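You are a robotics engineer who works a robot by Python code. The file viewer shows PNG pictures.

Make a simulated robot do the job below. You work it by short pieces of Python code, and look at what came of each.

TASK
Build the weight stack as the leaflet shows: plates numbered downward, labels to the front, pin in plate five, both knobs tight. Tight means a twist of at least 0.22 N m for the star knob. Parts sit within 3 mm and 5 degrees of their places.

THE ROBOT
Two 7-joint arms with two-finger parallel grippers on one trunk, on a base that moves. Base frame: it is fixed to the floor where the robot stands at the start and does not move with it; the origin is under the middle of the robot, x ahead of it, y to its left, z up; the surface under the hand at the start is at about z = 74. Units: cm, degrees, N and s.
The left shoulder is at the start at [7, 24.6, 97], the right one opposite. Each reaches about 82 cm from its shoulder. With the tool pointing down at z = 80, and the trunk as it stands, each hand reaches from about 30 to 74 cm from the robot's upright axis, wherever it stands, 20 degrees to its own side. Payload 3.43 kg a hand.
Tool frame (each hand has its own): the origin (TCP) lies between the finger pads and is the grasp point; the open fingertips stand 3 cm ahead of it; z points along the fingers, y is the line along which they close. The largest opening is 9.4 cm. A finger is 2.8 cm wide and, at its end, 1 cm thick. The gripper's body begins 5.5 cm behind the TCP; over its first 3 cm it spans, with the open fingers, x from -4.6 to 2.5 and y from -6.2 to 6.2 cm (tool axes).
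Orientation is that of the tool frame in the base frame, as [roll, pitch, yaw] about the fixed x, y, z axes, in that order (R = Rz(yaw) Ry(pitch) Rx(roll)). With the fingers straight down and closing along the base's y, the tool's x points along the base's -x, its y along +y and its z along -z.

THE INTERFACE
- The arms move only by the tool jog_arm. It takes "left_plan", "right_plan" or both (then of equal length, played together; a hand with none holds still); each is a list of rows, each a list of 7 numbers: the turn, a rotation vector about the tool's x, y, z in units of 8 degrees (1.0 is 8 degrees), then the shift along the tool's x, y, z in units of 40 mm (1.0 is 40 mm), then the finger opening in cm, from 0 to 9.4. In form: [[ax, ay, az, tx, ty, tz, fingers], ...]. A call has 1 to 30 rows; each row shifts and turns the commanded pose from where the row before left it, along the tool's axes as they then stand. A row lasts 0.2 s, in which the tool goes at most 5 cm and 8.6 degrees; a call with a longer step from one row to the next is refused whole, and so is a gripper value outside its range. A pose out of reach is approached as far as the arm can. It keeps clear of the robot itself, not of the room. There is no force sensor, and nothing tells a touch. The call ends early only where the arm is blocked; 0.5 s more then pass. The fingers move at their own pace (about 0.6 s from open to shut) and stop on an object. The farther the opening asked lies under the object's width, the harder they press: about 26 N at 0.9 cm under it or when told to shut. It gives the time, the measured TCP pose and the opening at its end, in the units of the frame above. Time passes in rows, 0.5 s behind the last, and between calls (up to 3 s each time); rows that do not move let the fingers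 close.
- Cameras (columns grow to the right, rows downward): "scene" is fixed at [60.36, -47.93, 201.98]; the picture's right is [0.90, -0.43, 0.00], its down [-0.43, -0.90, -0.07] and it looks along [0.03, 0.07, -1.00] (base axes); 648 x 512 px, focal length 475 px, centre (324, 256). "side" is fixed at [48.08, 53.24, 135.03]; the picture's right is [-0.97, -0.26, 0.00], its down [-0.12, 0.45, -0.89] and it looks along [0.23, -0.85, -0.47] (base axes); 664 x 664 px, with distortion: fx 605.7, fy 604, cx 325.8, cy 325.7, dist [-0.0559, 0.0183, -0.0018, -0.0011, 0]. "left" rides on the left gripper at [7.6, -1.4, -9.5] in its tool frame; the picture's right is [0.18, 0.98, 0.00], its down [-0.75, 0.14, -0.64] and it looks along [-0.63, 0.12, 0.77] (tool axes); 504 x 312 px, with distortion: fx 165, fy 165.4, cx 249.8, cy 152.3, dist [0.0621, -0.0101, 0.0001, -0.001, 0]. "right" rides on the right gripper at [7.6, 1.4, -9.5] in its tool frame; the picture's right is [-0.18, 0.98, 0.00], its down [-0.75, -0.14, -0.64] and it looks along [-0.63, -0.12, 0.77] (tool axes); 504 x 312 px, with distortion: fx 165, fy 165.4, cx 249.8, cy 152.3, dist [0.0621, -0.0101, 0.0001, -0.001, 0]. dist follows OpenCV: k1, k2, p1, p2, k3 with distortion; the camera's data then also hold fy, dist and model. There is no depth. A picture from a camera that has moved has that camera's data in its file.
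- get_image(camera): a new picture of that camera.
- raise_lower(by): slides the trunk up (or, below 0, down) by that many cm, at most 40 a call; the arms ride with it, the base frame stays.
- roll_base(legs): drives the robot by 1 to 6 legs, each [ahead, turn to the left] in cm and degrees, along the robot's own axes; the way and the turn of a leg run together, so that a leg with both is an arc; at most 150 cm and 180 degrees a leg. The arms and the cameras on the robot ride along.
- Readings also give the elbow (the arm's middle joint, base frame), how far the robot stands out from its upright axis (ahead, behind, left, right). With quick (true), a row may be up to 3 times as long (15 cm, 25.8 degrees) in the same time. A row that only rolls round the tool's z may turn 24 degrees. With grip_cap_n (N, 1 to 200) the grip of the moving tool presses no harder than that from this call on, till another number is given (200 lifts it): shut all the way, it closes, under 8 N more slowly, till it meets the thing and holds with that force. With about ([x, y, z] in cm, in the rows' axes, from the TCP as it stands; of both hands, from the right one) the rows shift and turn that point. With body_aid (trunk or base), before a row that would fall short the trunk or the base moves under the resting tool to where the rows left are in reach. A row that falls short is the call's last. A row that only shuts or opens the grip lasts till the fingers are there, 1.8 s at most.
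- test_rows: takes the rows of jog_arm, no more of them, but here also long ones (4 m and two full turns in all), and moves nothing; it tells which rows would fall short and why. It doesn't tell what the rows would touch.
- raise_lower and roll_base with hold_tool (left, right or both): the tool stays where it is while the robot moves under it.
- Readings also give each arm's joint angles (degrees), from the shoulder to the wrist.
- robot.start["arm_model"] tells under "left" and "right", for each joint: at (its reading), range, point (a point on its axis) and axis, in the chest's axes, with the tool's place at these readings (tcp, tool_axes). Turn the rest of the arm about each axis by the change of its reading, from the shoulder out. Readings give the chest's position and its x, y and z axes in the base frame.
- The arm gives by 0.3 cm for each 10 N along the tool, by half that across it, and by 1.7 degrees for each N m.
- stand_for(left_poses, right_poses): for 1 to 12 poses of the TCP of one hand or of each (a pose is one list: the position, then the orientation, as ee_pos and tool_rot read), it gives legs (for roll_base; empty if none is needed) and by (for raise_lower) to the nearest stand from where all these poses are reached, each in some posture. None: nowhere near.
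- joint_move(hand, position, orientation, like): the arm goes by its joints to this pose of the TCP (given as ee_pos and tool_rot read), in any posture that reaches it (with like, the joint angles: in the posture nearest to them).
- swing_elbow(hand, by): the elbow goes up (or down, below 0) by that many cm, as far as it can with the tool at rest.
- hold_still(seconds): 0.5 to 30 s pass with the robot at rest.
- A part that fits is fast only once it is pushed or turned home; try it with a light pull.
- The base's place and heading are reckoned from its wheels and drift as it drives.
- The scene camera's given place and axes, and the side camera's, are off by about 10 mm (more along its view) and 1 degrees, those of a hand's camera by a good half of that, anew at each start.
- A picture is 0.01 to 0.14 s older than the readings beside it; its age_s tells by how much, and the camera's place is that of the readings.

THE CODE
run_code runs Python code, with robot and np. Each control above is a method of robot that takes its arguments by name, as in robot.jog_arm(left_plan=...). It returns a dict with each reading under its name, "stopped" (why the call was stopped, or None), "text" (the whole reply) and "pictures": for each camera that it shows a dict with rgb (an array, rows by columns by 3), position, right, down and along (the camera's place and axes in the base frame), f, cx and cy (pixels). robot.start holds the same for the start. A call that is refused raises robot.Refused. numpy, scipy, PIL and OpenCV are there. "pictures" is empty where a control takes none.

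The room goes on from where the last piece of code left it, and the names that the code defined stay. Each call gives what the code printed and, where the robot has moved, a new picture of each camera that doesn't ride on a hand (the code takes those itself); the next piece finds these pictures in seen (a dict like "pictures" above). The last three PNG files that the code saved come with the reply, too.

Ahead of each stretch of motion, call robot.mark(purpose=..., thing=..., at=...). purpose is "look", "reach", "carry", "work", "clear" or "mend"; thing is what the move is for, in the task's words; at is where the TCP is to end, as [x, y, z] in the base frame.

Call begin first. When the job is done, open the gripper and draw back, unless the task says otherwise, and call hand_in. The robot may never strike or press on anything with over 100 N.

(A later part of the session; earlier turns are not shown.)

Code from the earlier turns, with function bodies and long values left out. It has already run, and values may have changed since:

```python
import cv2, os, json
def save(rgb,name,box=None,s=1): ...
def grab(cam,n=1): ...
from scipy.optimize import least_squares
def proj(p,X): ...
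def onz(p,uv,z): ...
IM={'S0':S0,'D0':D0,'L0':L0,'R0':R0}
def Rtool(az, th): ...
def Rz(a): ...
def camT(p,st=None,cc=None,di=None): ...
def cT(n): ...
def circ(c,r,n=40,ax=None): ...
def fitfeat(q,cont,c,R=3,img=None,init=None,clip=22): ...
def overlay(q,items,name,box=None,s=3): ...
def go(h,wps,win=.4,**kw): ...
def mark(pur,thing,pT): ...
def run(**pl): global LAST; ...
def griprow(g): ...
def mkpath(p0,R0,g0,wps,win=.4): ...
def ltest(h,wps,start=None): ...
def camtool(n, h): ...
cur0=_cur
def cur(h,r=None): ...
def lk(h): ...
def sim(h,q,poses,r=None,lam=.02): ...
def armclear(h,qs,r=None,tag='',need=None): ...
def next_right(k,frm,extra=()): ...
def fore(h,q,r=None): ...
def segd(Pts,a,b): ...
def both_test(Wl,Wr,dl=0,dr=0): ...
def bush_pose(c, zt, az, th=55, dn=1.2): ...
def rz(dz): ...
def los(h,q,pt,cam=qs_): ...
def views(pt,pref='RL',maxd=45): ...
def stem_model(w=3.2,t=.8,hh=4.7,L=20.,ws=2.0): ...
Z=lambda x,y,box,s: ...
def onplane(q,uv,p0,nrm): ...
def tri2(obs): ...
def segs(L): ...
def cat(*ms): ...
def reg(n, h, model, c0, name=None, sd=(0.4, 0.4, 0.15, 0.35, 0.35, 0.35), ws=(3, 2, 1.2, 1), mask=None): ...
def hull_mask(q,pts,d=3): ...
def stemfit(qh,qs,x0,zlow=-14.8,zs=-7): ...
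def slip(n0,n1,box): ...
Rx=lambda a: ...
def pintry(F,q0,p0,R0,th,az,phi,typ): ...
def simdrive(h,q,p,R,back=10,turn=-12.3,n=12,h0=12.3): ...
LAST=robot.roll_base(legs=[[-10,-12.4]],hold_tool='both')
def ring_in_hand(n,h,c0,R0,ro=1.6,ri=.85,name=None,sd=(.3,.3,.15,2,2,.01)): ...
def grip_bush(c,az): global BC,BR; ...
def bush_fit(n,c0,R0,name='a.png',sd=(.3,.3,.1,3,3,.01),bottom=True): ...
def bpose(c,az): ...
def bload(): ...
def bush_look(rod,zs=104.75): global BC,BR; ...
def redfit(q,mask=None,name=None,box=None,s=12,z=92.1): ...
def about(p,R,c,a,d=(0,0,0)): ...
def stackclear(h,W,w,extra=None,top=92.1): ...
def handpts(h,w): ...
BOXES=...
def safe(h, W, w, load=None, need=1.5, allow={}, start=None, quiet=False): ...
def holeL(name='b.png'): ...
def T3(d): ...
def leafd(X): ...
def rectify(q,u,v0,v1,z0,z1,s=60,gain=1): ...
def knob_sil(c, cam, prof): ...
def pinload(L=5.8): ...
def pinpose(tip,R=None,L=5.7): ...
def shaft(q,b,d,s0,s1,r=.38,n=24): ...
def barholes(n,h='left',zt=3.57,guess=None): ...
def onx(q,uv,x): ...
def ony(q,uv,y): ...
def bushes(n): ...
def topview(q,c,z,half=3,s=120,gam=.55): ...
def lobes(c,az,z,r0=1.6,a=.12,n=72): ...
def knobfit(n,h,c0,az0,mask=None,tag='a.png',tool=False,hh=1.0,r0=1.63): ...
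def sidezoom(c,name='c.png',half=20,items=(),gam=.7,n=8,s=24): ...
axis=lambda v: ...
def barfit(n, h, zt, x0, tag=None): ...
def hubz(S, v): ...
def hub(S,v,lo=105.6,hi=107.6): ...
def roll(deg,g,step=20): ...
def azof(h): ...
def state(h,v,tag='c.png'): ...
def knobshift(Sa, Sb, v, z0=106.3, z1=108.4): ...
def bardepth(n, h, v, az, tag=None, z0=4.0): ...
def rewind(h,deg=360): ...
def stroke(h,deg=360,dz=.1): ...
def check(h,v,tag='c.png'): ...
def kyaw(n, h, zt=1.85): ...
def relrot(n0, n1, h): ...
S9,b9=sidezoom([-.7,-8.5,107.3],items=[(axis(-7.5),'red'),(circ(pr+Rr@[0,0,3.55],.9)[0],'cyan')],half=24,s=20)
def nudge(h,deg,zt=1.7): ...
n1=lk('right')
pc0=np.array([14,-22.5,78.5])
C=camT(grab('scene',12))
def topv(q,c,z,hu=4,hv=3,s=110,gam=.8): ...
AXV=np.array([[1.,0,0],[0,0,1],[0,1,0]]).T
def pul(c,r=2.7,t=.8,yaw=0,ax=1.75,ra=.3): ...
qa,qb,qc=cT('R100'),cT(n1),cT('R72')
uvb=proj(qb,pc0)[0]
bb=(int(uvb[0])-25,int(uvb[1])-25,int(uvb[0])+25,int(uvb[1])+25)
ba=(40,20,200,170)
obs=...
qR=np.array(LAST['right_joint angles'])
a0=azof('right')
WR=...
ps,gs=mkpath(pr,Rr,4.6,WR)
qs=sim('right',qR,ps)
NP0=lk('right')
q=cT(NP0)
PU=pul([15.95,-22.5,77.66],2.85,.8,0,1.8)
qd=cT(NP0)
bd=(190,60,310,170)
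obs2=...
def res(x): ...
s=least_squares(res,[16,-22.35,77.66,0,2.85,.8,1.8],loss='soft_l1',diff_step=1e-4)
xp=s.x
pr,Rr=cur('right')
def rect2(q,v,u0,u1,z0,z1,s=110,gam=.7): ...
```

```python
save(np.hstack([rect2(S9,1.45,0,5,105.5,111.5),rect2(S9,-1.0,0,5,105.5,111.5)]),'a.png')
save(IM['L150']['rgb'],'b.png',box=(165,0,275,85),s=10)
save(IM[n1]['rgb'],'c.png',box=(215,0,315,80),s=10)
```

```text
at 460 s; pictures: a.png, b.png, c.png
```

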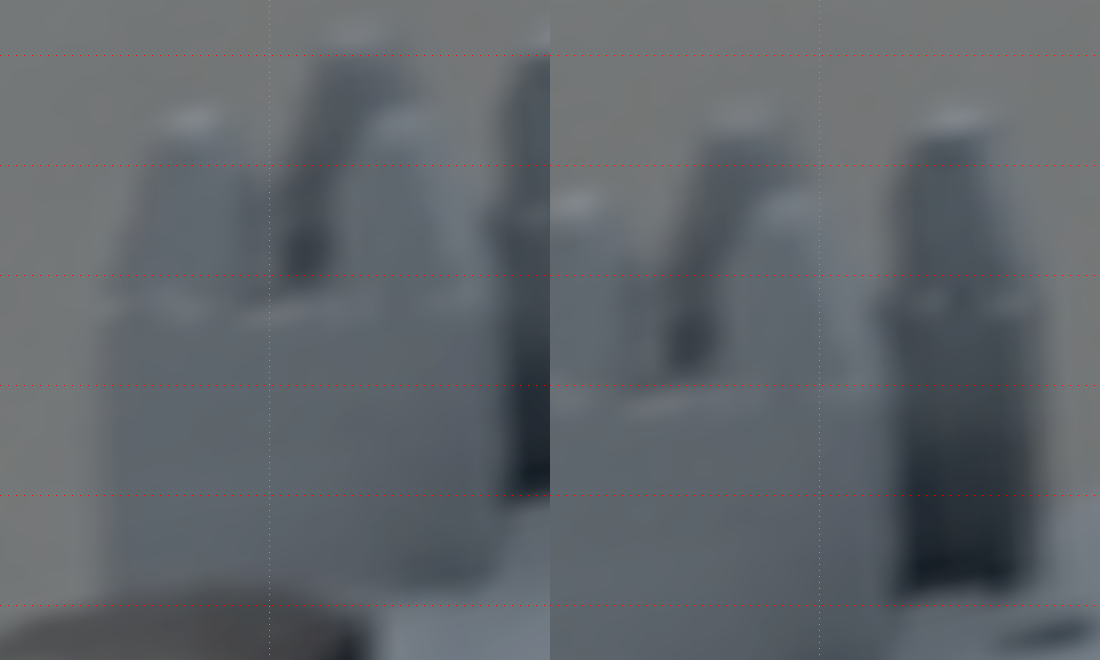

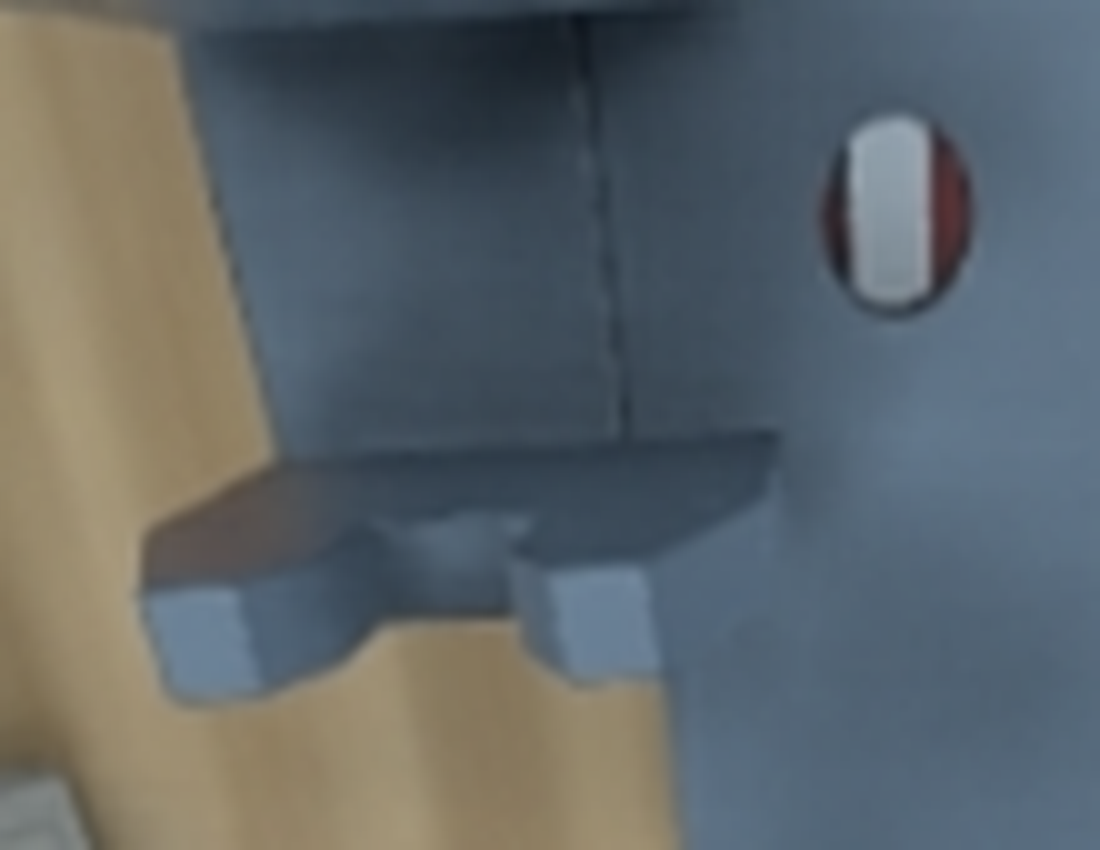

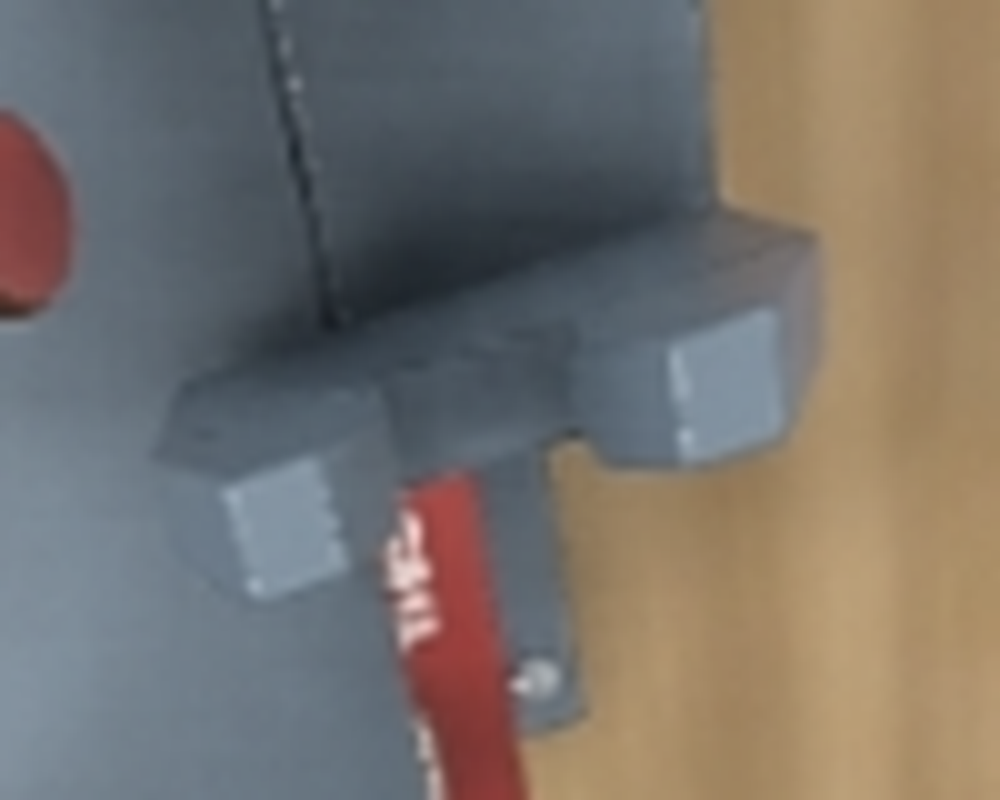

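```python
run(right=[[0,0,-.7/8,.04/4,.16/4,1.1/4,3.8],[0,0,-.6/8,.04/4,.1/4,1.2/4,3.8],[0,0,0,0,0,.6/4,3.8],[0,0,0,0,0,.24/4,3.8]])
NP1=lk('right'); qt=camtool(NP1,'right')
AXT=np.array([[1.,0,0],[0,0,1],[0,1,0]]).T
def pult(c,yaw=0): return pul(c,2.83,.77,yaw,1.88)
overlay(qt,[(proj(qt,P),col) for P,col in pult([0,.03,4.52])],'a.png',box=(190,60,310,180),s=8); print(cur('right')[0])
```

```text
rows 4 t 461.3 chest z 110.48
right T [ 15.97 -22.3   82.2 ] z-axis [ 0.01 -0.   -1.  ] y-axis [-0.01  1.   -0.  ] w 3.75 q [96.9, 6.6, 25.8, 32.3, -5.9, -80.2, 30.4] elb [-16. -25. 111.]
[ 15.95 -22.34  82.26]
at 461 s; pictures: scene, side, a.png
```

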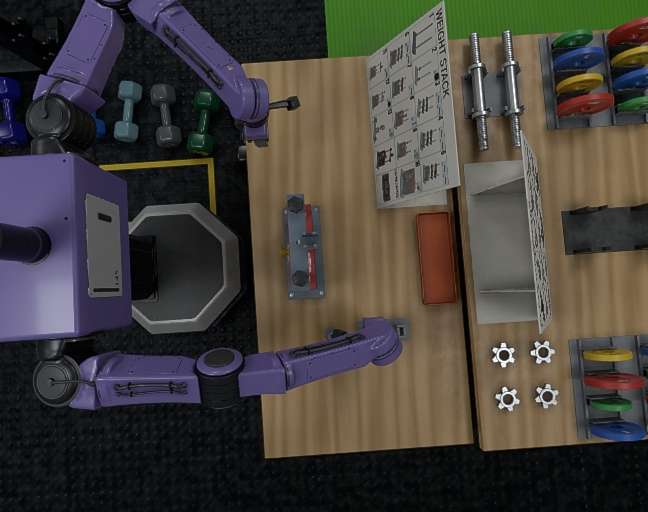

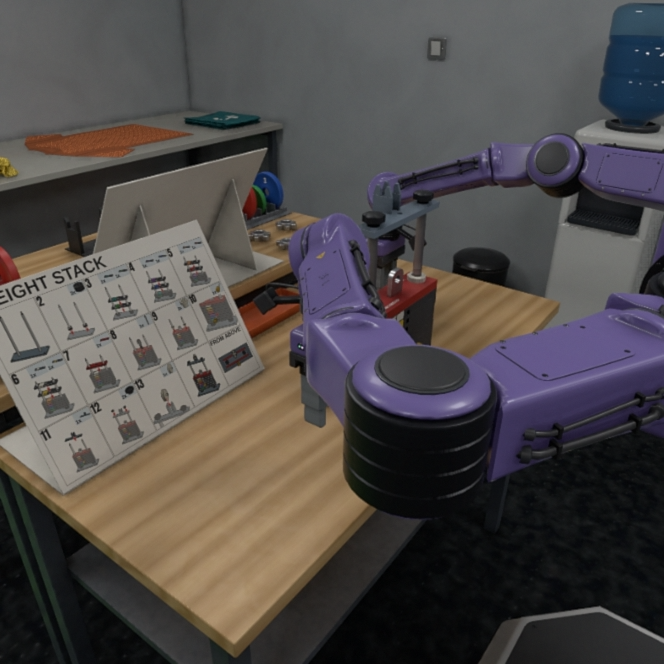

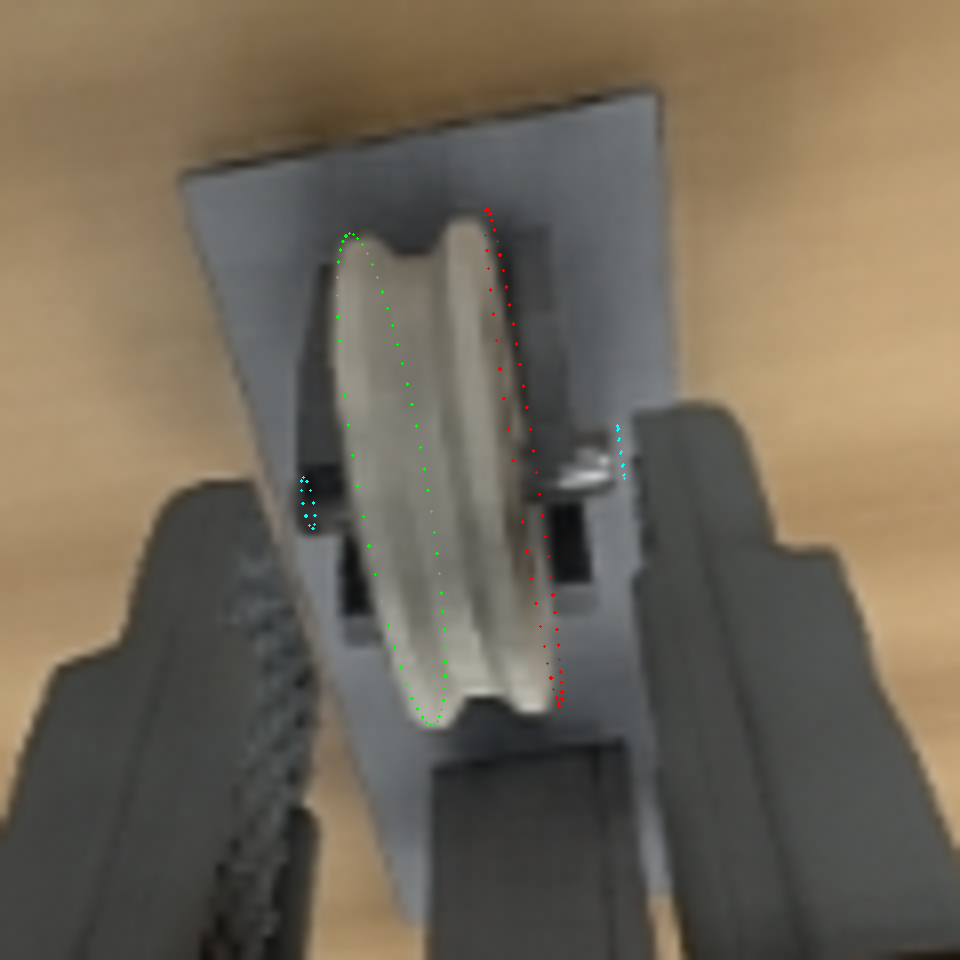

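```python
PL=np.vstack([p_ for p_,_ in pult([0,0,4.52])]); pr,Rr=cur('right'); qR=np.array(LAST['right_joint angles'])
sv_={k:BOXES.pop(k) for k in('pulley','cradle')}
WR=[(pr+[0,0,3],Rr,None,6),(pr+[0,0,7],Rr,None,12),(np.array([13.5,-20,104]),Rtool(180,0),None,22),(np.array([8.5,-10,118]),Rtool(180,0),None,22),(np.array([4,-2,119.6]),Rtool(180,0),None,16),(np.array([2.4,0,118.6]),Rtool(180,0),None,8)]
safe('right',WR,1.6,load=PL,need=1.5,allow={'load-table':.5,'load-fork':.6}); assert ltest('right',WR)
ps,gs=mkpath(pr,Rr,0.,WR); armclear('right',sim('right',qR,ps),need=1.5)
run(right=griprow(0.),grip_cap_n=22); NP2=lk('right'); print(LAST['right_width'])
overlay(qt if 0 else camtool(NP2,'right'),[(proj(qt,P),col) for P,col in pult([0,.03,4.52])],'b.png',box=(190,60,310,180),s=8)
assert 1.2<LAST['right_width']<1.8
mark('carry','pulley',[2.4,0,113.6])
go('right',WR)
NP3=lk('right'); qt=camtool(NP3,'right'); overlay(qt,[(proj(qt,P),col) for P,col in pult([0,.03,4.52])],'a.png',box=(190,60,310,180),s=8)
pr,Rr=cur('right'); S13,_=sidezoom([2.4,0,111.5],half=40,s=12,items=pul(pr+Rr@[0,0,4.52],2.83,.77,0,1.88))
```

```text
gaps {'load-table': (0.96, 0), 'load-fork': (0.8, 20)}
right every row is in reach
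 arm {} joint margin [ 28.  15. 109.  30. 141.  40.  99.] end q [ 142.   -8.   38.   48.   22. -118.   73.] elb [-26. -17. 131.]
rows 1 t 462.3 chest z 110.48
right T [ 15.98 -22.3   82.23] z-axis [ 0.01 -0.   -1.  ] y-axis [-0.01  1.   -0.  ] w 1.5 q [97.3, 6.7, 25.7, 32.9, -6.1, -79.7, 30.4] elb [-16. -25. 112.]
1.5
rows 19 t 466.4 chest z 110.5
right T [  2.52  -0.08 118.61] z-axis [-0. -0. -1.] y-axis [-0.  1. -0.] w 1.49 q [141.3, -8.0, 38.9, 47.8, 22.0, -118.8, 73.8] elb [-26. -17. 131.]
at 466 s; pictures: scene, side, b.png, a.png, c.png
```

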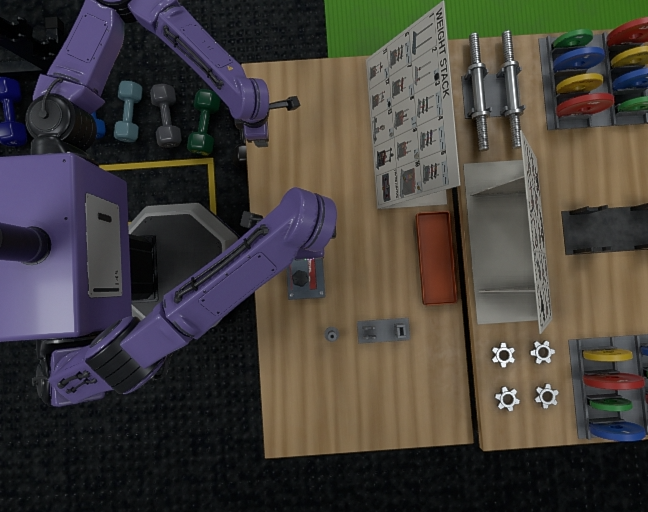

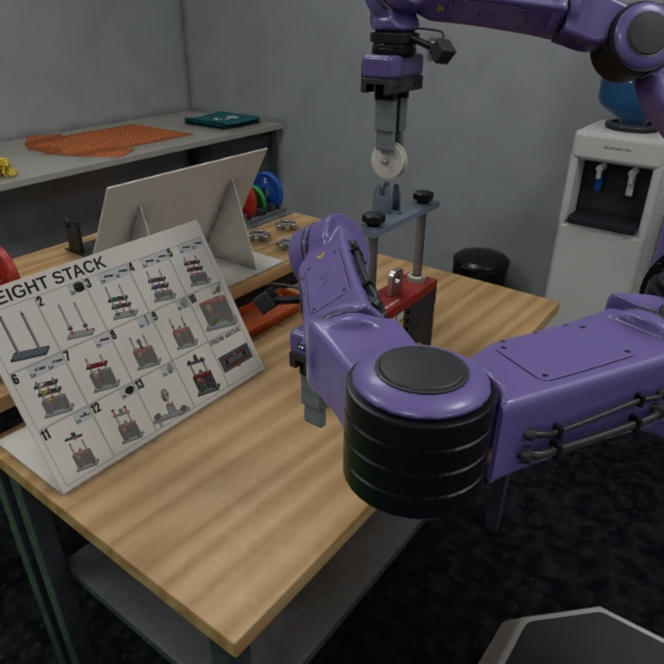

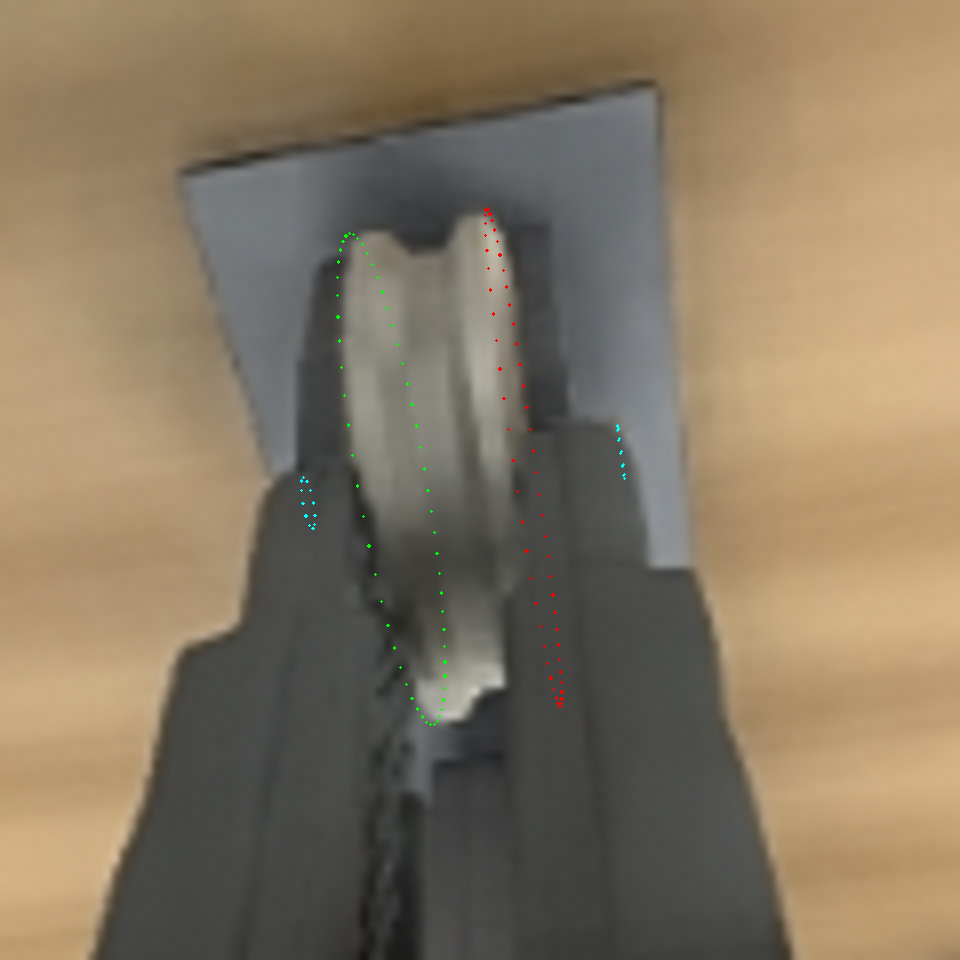

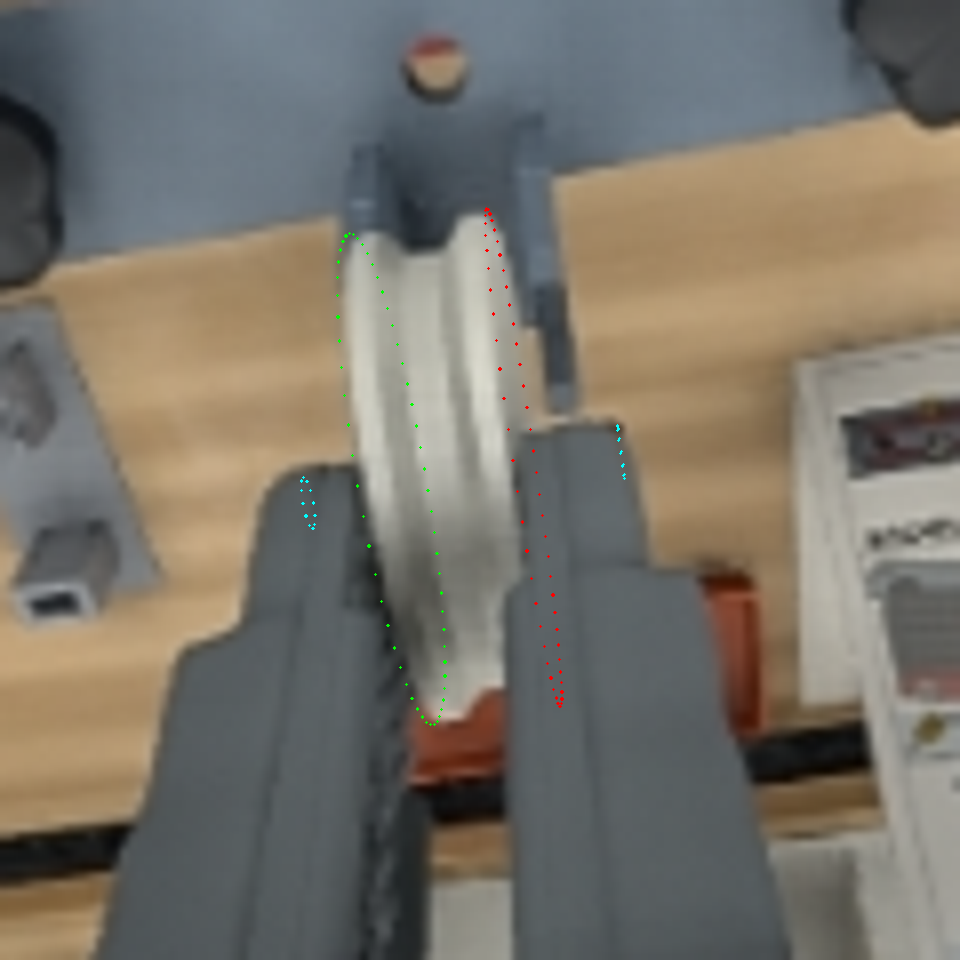

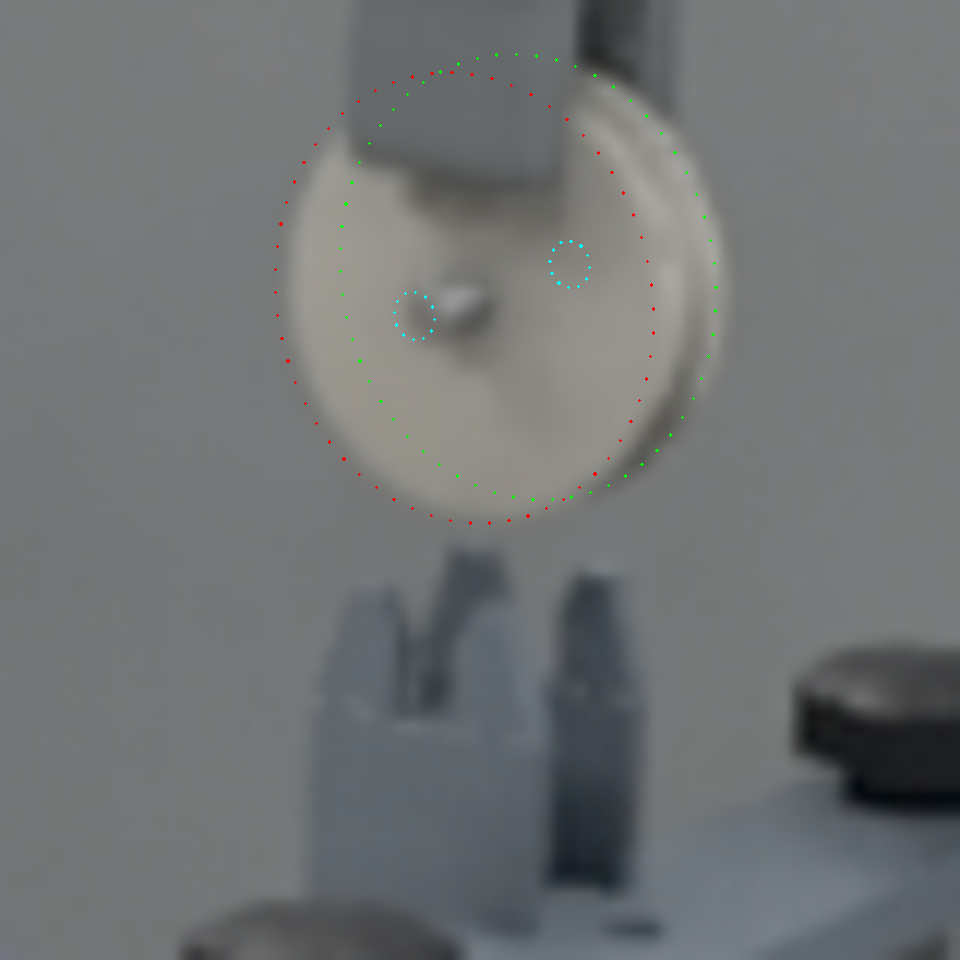

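```python
bx=(190,60,310,180); print(pr,azof('right'))
f=fitfeat(qt,circ(np.array([2.4,0,12.55]),.45),np.array([2.4,0,12.55]),R=4); 
for zt in(12.45,12.55,12.65): print('hole',onz(qt,f['uv'],zt).round(2))
for nm,p,zt in(('cheek- front',(369,148),12.55),('cheek+ front',(529,119),12.55),('prong near',(541,272),8.27),('prong far',(562,398),8.27)): print(nm,onz(qt,Z(*p,bx,8),zt).round(2))
for v in(7.5,-7.5): knobfit(NP3,'right',[2.4,v,10.75],0,tag=None,tool=True)
uvc=proj(S13,np.array([2.4,0,111.5]))[0]; bs=(int(uvc[0])-40,int(uvc[1])-40,int(uvc[0])+40,int(uvc[1])+40)
print('axle end',onplane(S13,Z(428,313,bs,12),np.array([0,1.88,0]),np.array([0,1.,0])).round(2))
print('rim left',onplane(S13,Z(288,290,bs,12),np.array([0,.6,0]),np.array([0,1.,0])).round(2),'rim right',onplane(S13,Z(730,280,bs,12),np.array([0,-.6,0]),np.array([0,1.,0])).round(2))
for nm,p in dict(cheekL=(313,730),cheekR=(530,760),slot=(420,722)).items(): print(nm,onplane(S13,Z(*p,bs,12),np.array([0,1.45,0]),np.array([0,1.,0])).round(2))
save(IM[NP3]['rgb'],'a.png',s=2.5)
```

```text
[  2.58  -0.08 118.52] 180.06827464172835
hole [[ 2.47  0.17 12.45]]
hole [[ 2.45  0.16 12.55]]
hole [[ 2.43  0.16 12.65]]
cheek- front [[ 1.59 -1.2  12.55]]
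cheek+ front [[ 1.56  1.33 12.55]]
prong near [[0.83 1.24 8.27]]
prong far [[-1.    1.27  8.27]]
R173 knob [ 2.4   7.63 10.75] az 21.5 (83, 0.28)
R173 knob [ 2.45 -7.38 10.75] az 19.2 (89, 0.12)
axle end [  2.33   1.88 114.1 ]
rim left [  5.26   0.6  113.75] rim right [ -0.58  -0.6  114.49]
cheekL [  4.06   1.45 108.32]
cheekR [  0.75   1.45 108.52]
slot [  2.43   1.45 108.72]
at 466 s; pictures: a.png
```

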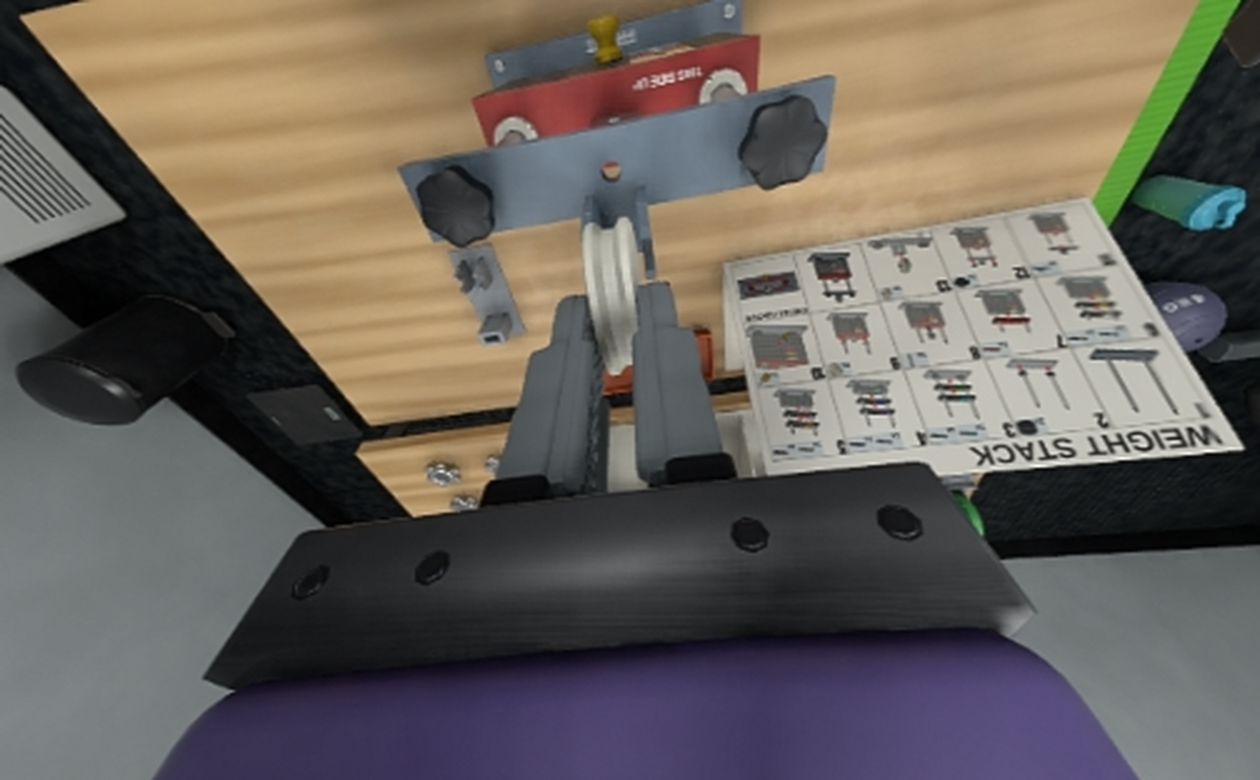

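```python
z0=cur0('right')[0][2]
run(right=[[0,0,0,-.08/4,.05/4,.45/4,0],[0,0,0,0,0,.7/4,0],[0,0,0,0,0,.9/4,0],[0,0,0,0,0,.9/4,0],[0,0,0,0,0,.7/4,0],[0,0,0,0,0,.35/4,0]])
NP4=lk('right'); print('down',z0-cur0('right')[0][2]); overlay(qt if 0 else camtool(NP4,'right'),[(proj(qt,P),col) for P,col in pult([0,.03,4.52])],'a.png',box=(190,60,310,180),s=8)
S14,_=sidezoom([2.4,0,109.8],half=34,s=14,items=pul([2.4,0,110.1],2.83,.77,0,1.88))
```

```text
rows 6 t 467.9 chest z 110.41
right T [  2.55   0.04 114.7 ] z-axis [-0. -0. -1.] y-axis [-0.  1. -0.] w 1.49 q [141.3, -5.8, 39.4, 56.2, 15.2, -108.7, 70.1] elb [-25. -19. 131.]
down 3.9099999999999966
at 468 s; pictures: scene, side, a.png, c.png
```

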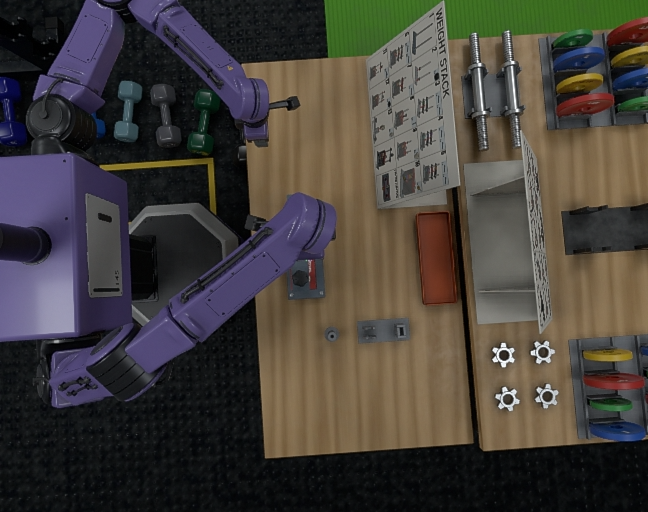

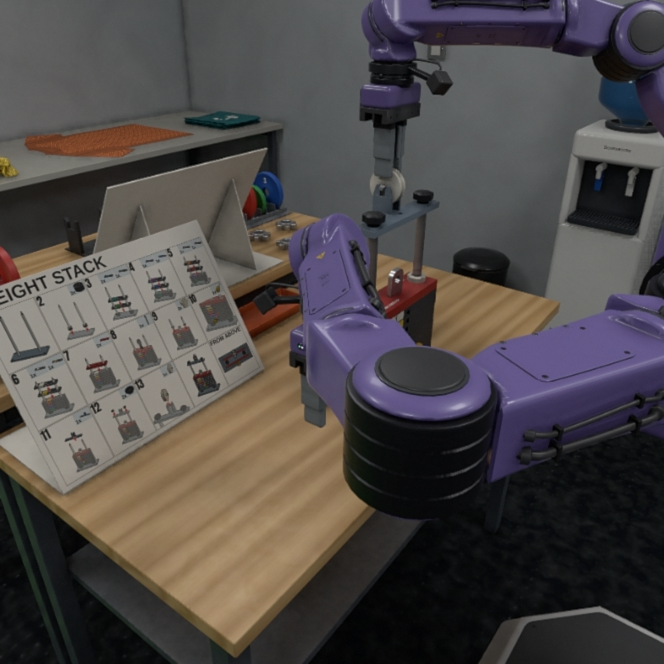

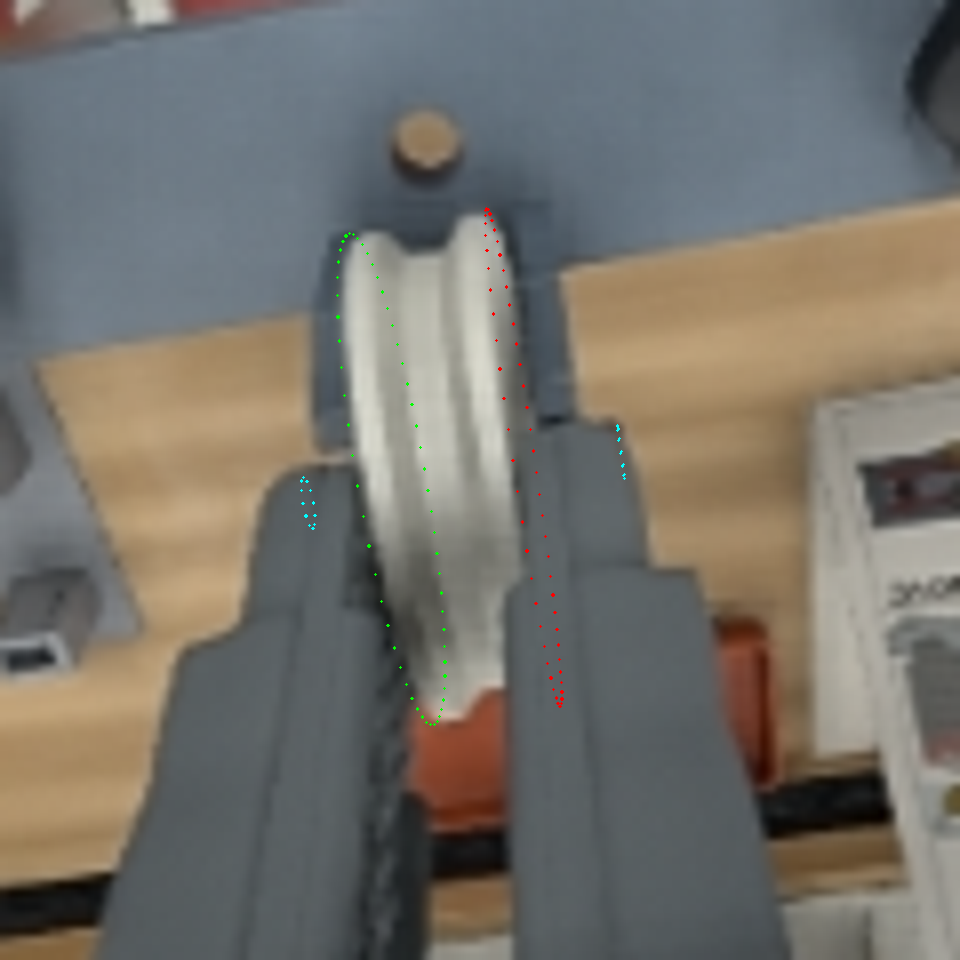

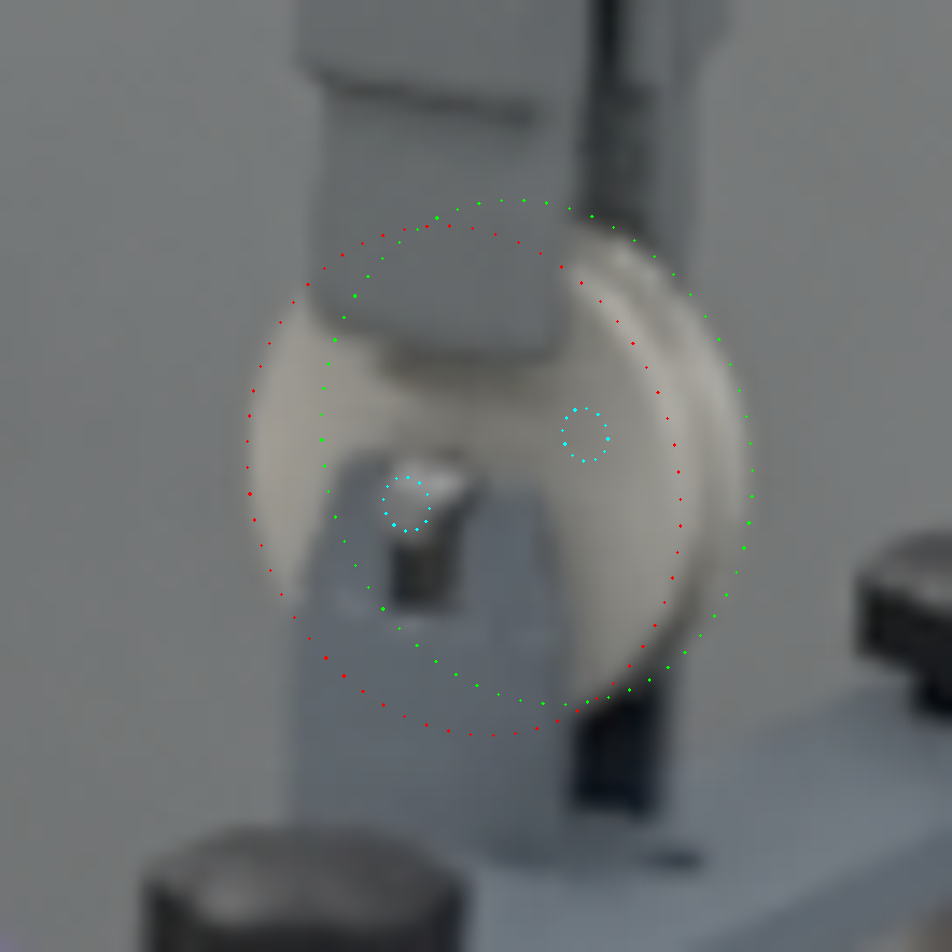

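```python
z1=cur0('right')[0][2]
run(right=[[0,0,0,0,0,.5/4,0],[0,0,0,0,0,.5/4,0],[0,0,0,0,0,.35/4,0]])
NP5=lk('right'); print('down',z1-cur0('right')[0][2]); relrot(NP4,NP5,'right'); overlay(camtool(NP5,'right'),[(proj(qt,P),col) for P,col in pult([0,.03,4.52])],'a.png',box=(190,60,310,180),s=8)
S15,_=sidezoom([2.4,0,109.8],half=34,s=14,items=pul([2.4,0,109.07],2.83,.77,0,1.88))
```

```text
rows 3 t 468.8 chest z 110.41
right T [  2.4    0.02 113.78] z-axis [ 0.01 -0.   -1.  ] y-axis [-0.  1. -0.] w 1.49 q [141.6, -5.5, 39.0, 58.5, 13.6, -105.6, 68.9] elb [-25. -19. 131.]
down 0.9200000000000017
turn [0.1  0.56 0.06] shift [-0.65 -0.03  0.53] n 329 med 0.04
at 469 s; pictures: scene, side, a.png, c.png
```

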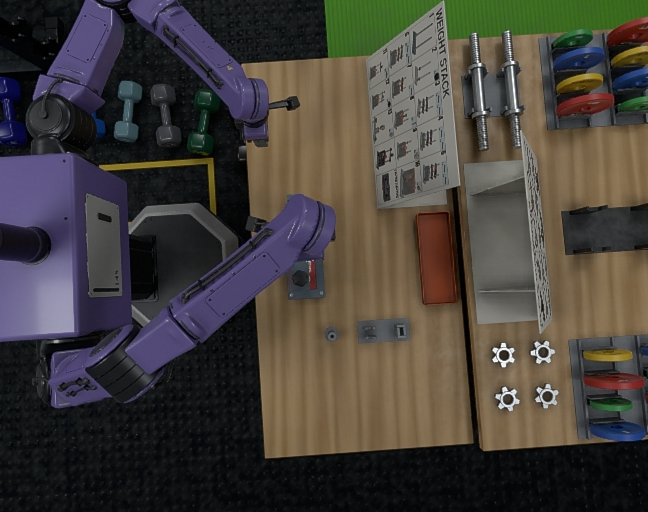

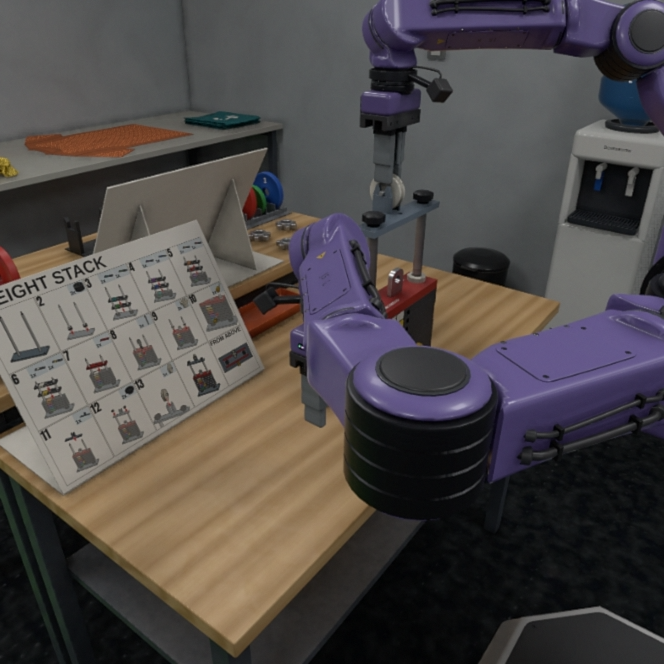

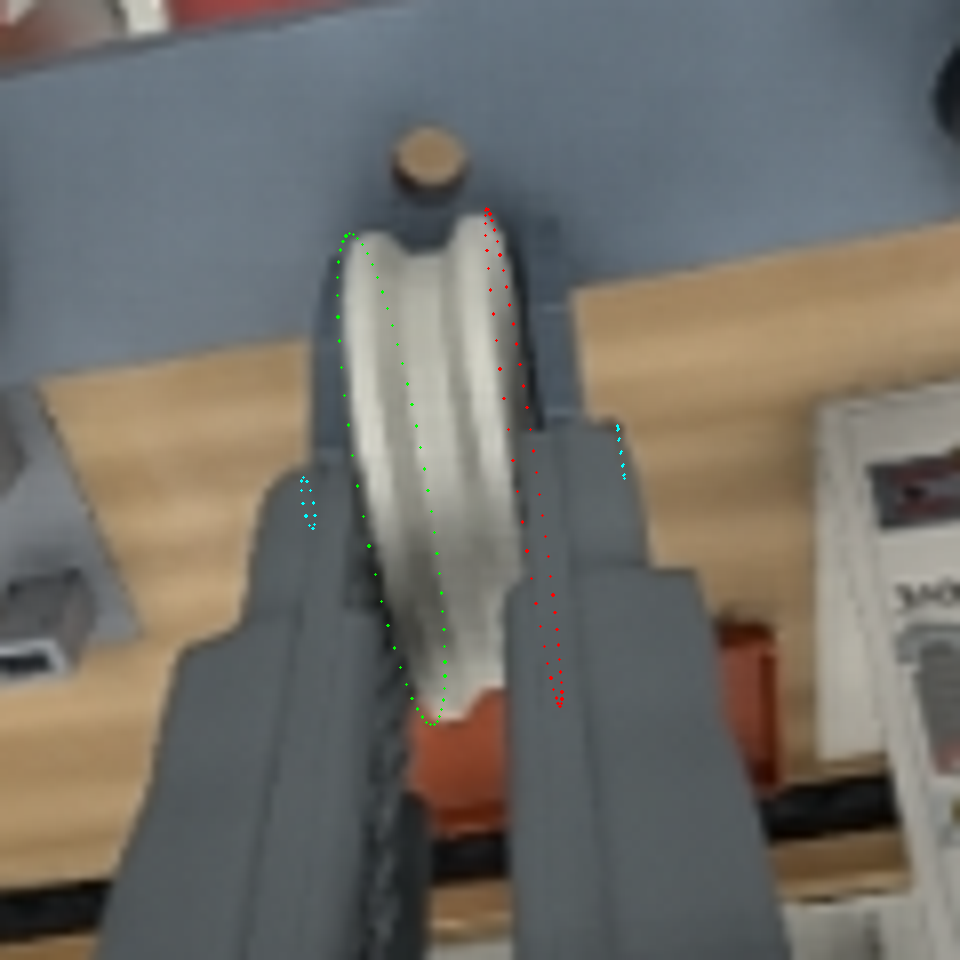

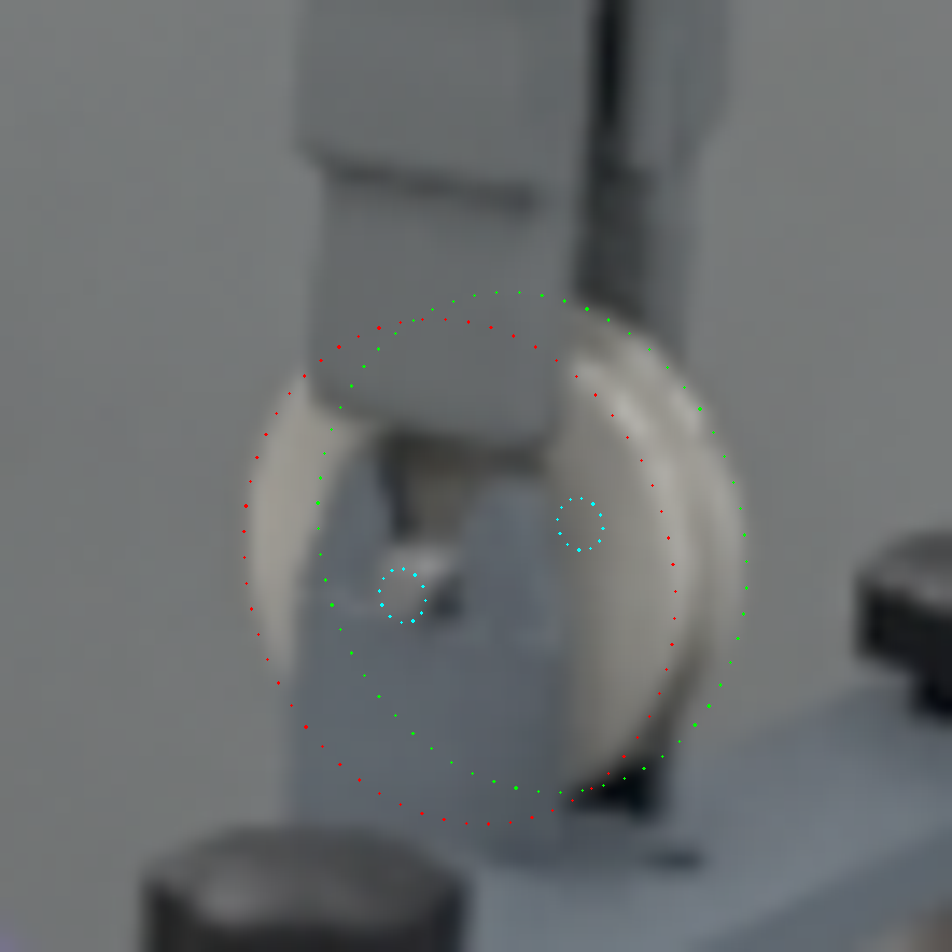

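```python
run(right=[[0,0,0,0,0,.35/4,0]])
NP6=lk('right'); S16,_=sidezoom([2.4,0,109.8],half=34,s=14,items=pul([2.4,0,109.07],2.83,.77,0,1.88))
def sh(Sa,Sb,box):
    a,b=[cv2.cvtColor(S['rgb'],cv2.COLOR_RGB2GRAY).astype(np.float32) for S in(Sa,Sb)]; x0,y0,x1,y1=box; M=np.eye(2,3,dtype=np.float32); M[:,2]=x0,y0
    _,M=cv2.findTransformECC(a[y0:y1,x0:x1],b,M,cv2.MOTION_TRANSLATION,(3,100,1e-6),None,1); return (M[:,2]-[x0,y0]).round(2)
print('wheel',sh(S15,S16,(397,177,408,198)),'finger',sh(S15,S16,(371,160,392,174)),'bar',sh(S15,S16,(410,192,442,215)))
save(np.hstack([IM[n]['rgb'][70:150,215:285] for n in(NP2,NP5,NP6)]),'a.png',s=6.5)
```

```text
rows 1 t 469.4 chest z 110.38
right T [  2.38   0.02 113.77] z-axis [ 0.01 -0.   -1.  ] y-axis [ 0.  1. -0.] w 1.49 q [141.6, -5.4, 38.9, 58.6, 13.4, -105.2, 68.8] elb [-25. -19. 131.]
wheel [0.19 0.02] finger [0.22 0.19] bar [0.03 0.02]
at 469 s; pictures: scene, side, c.png, a.png
```

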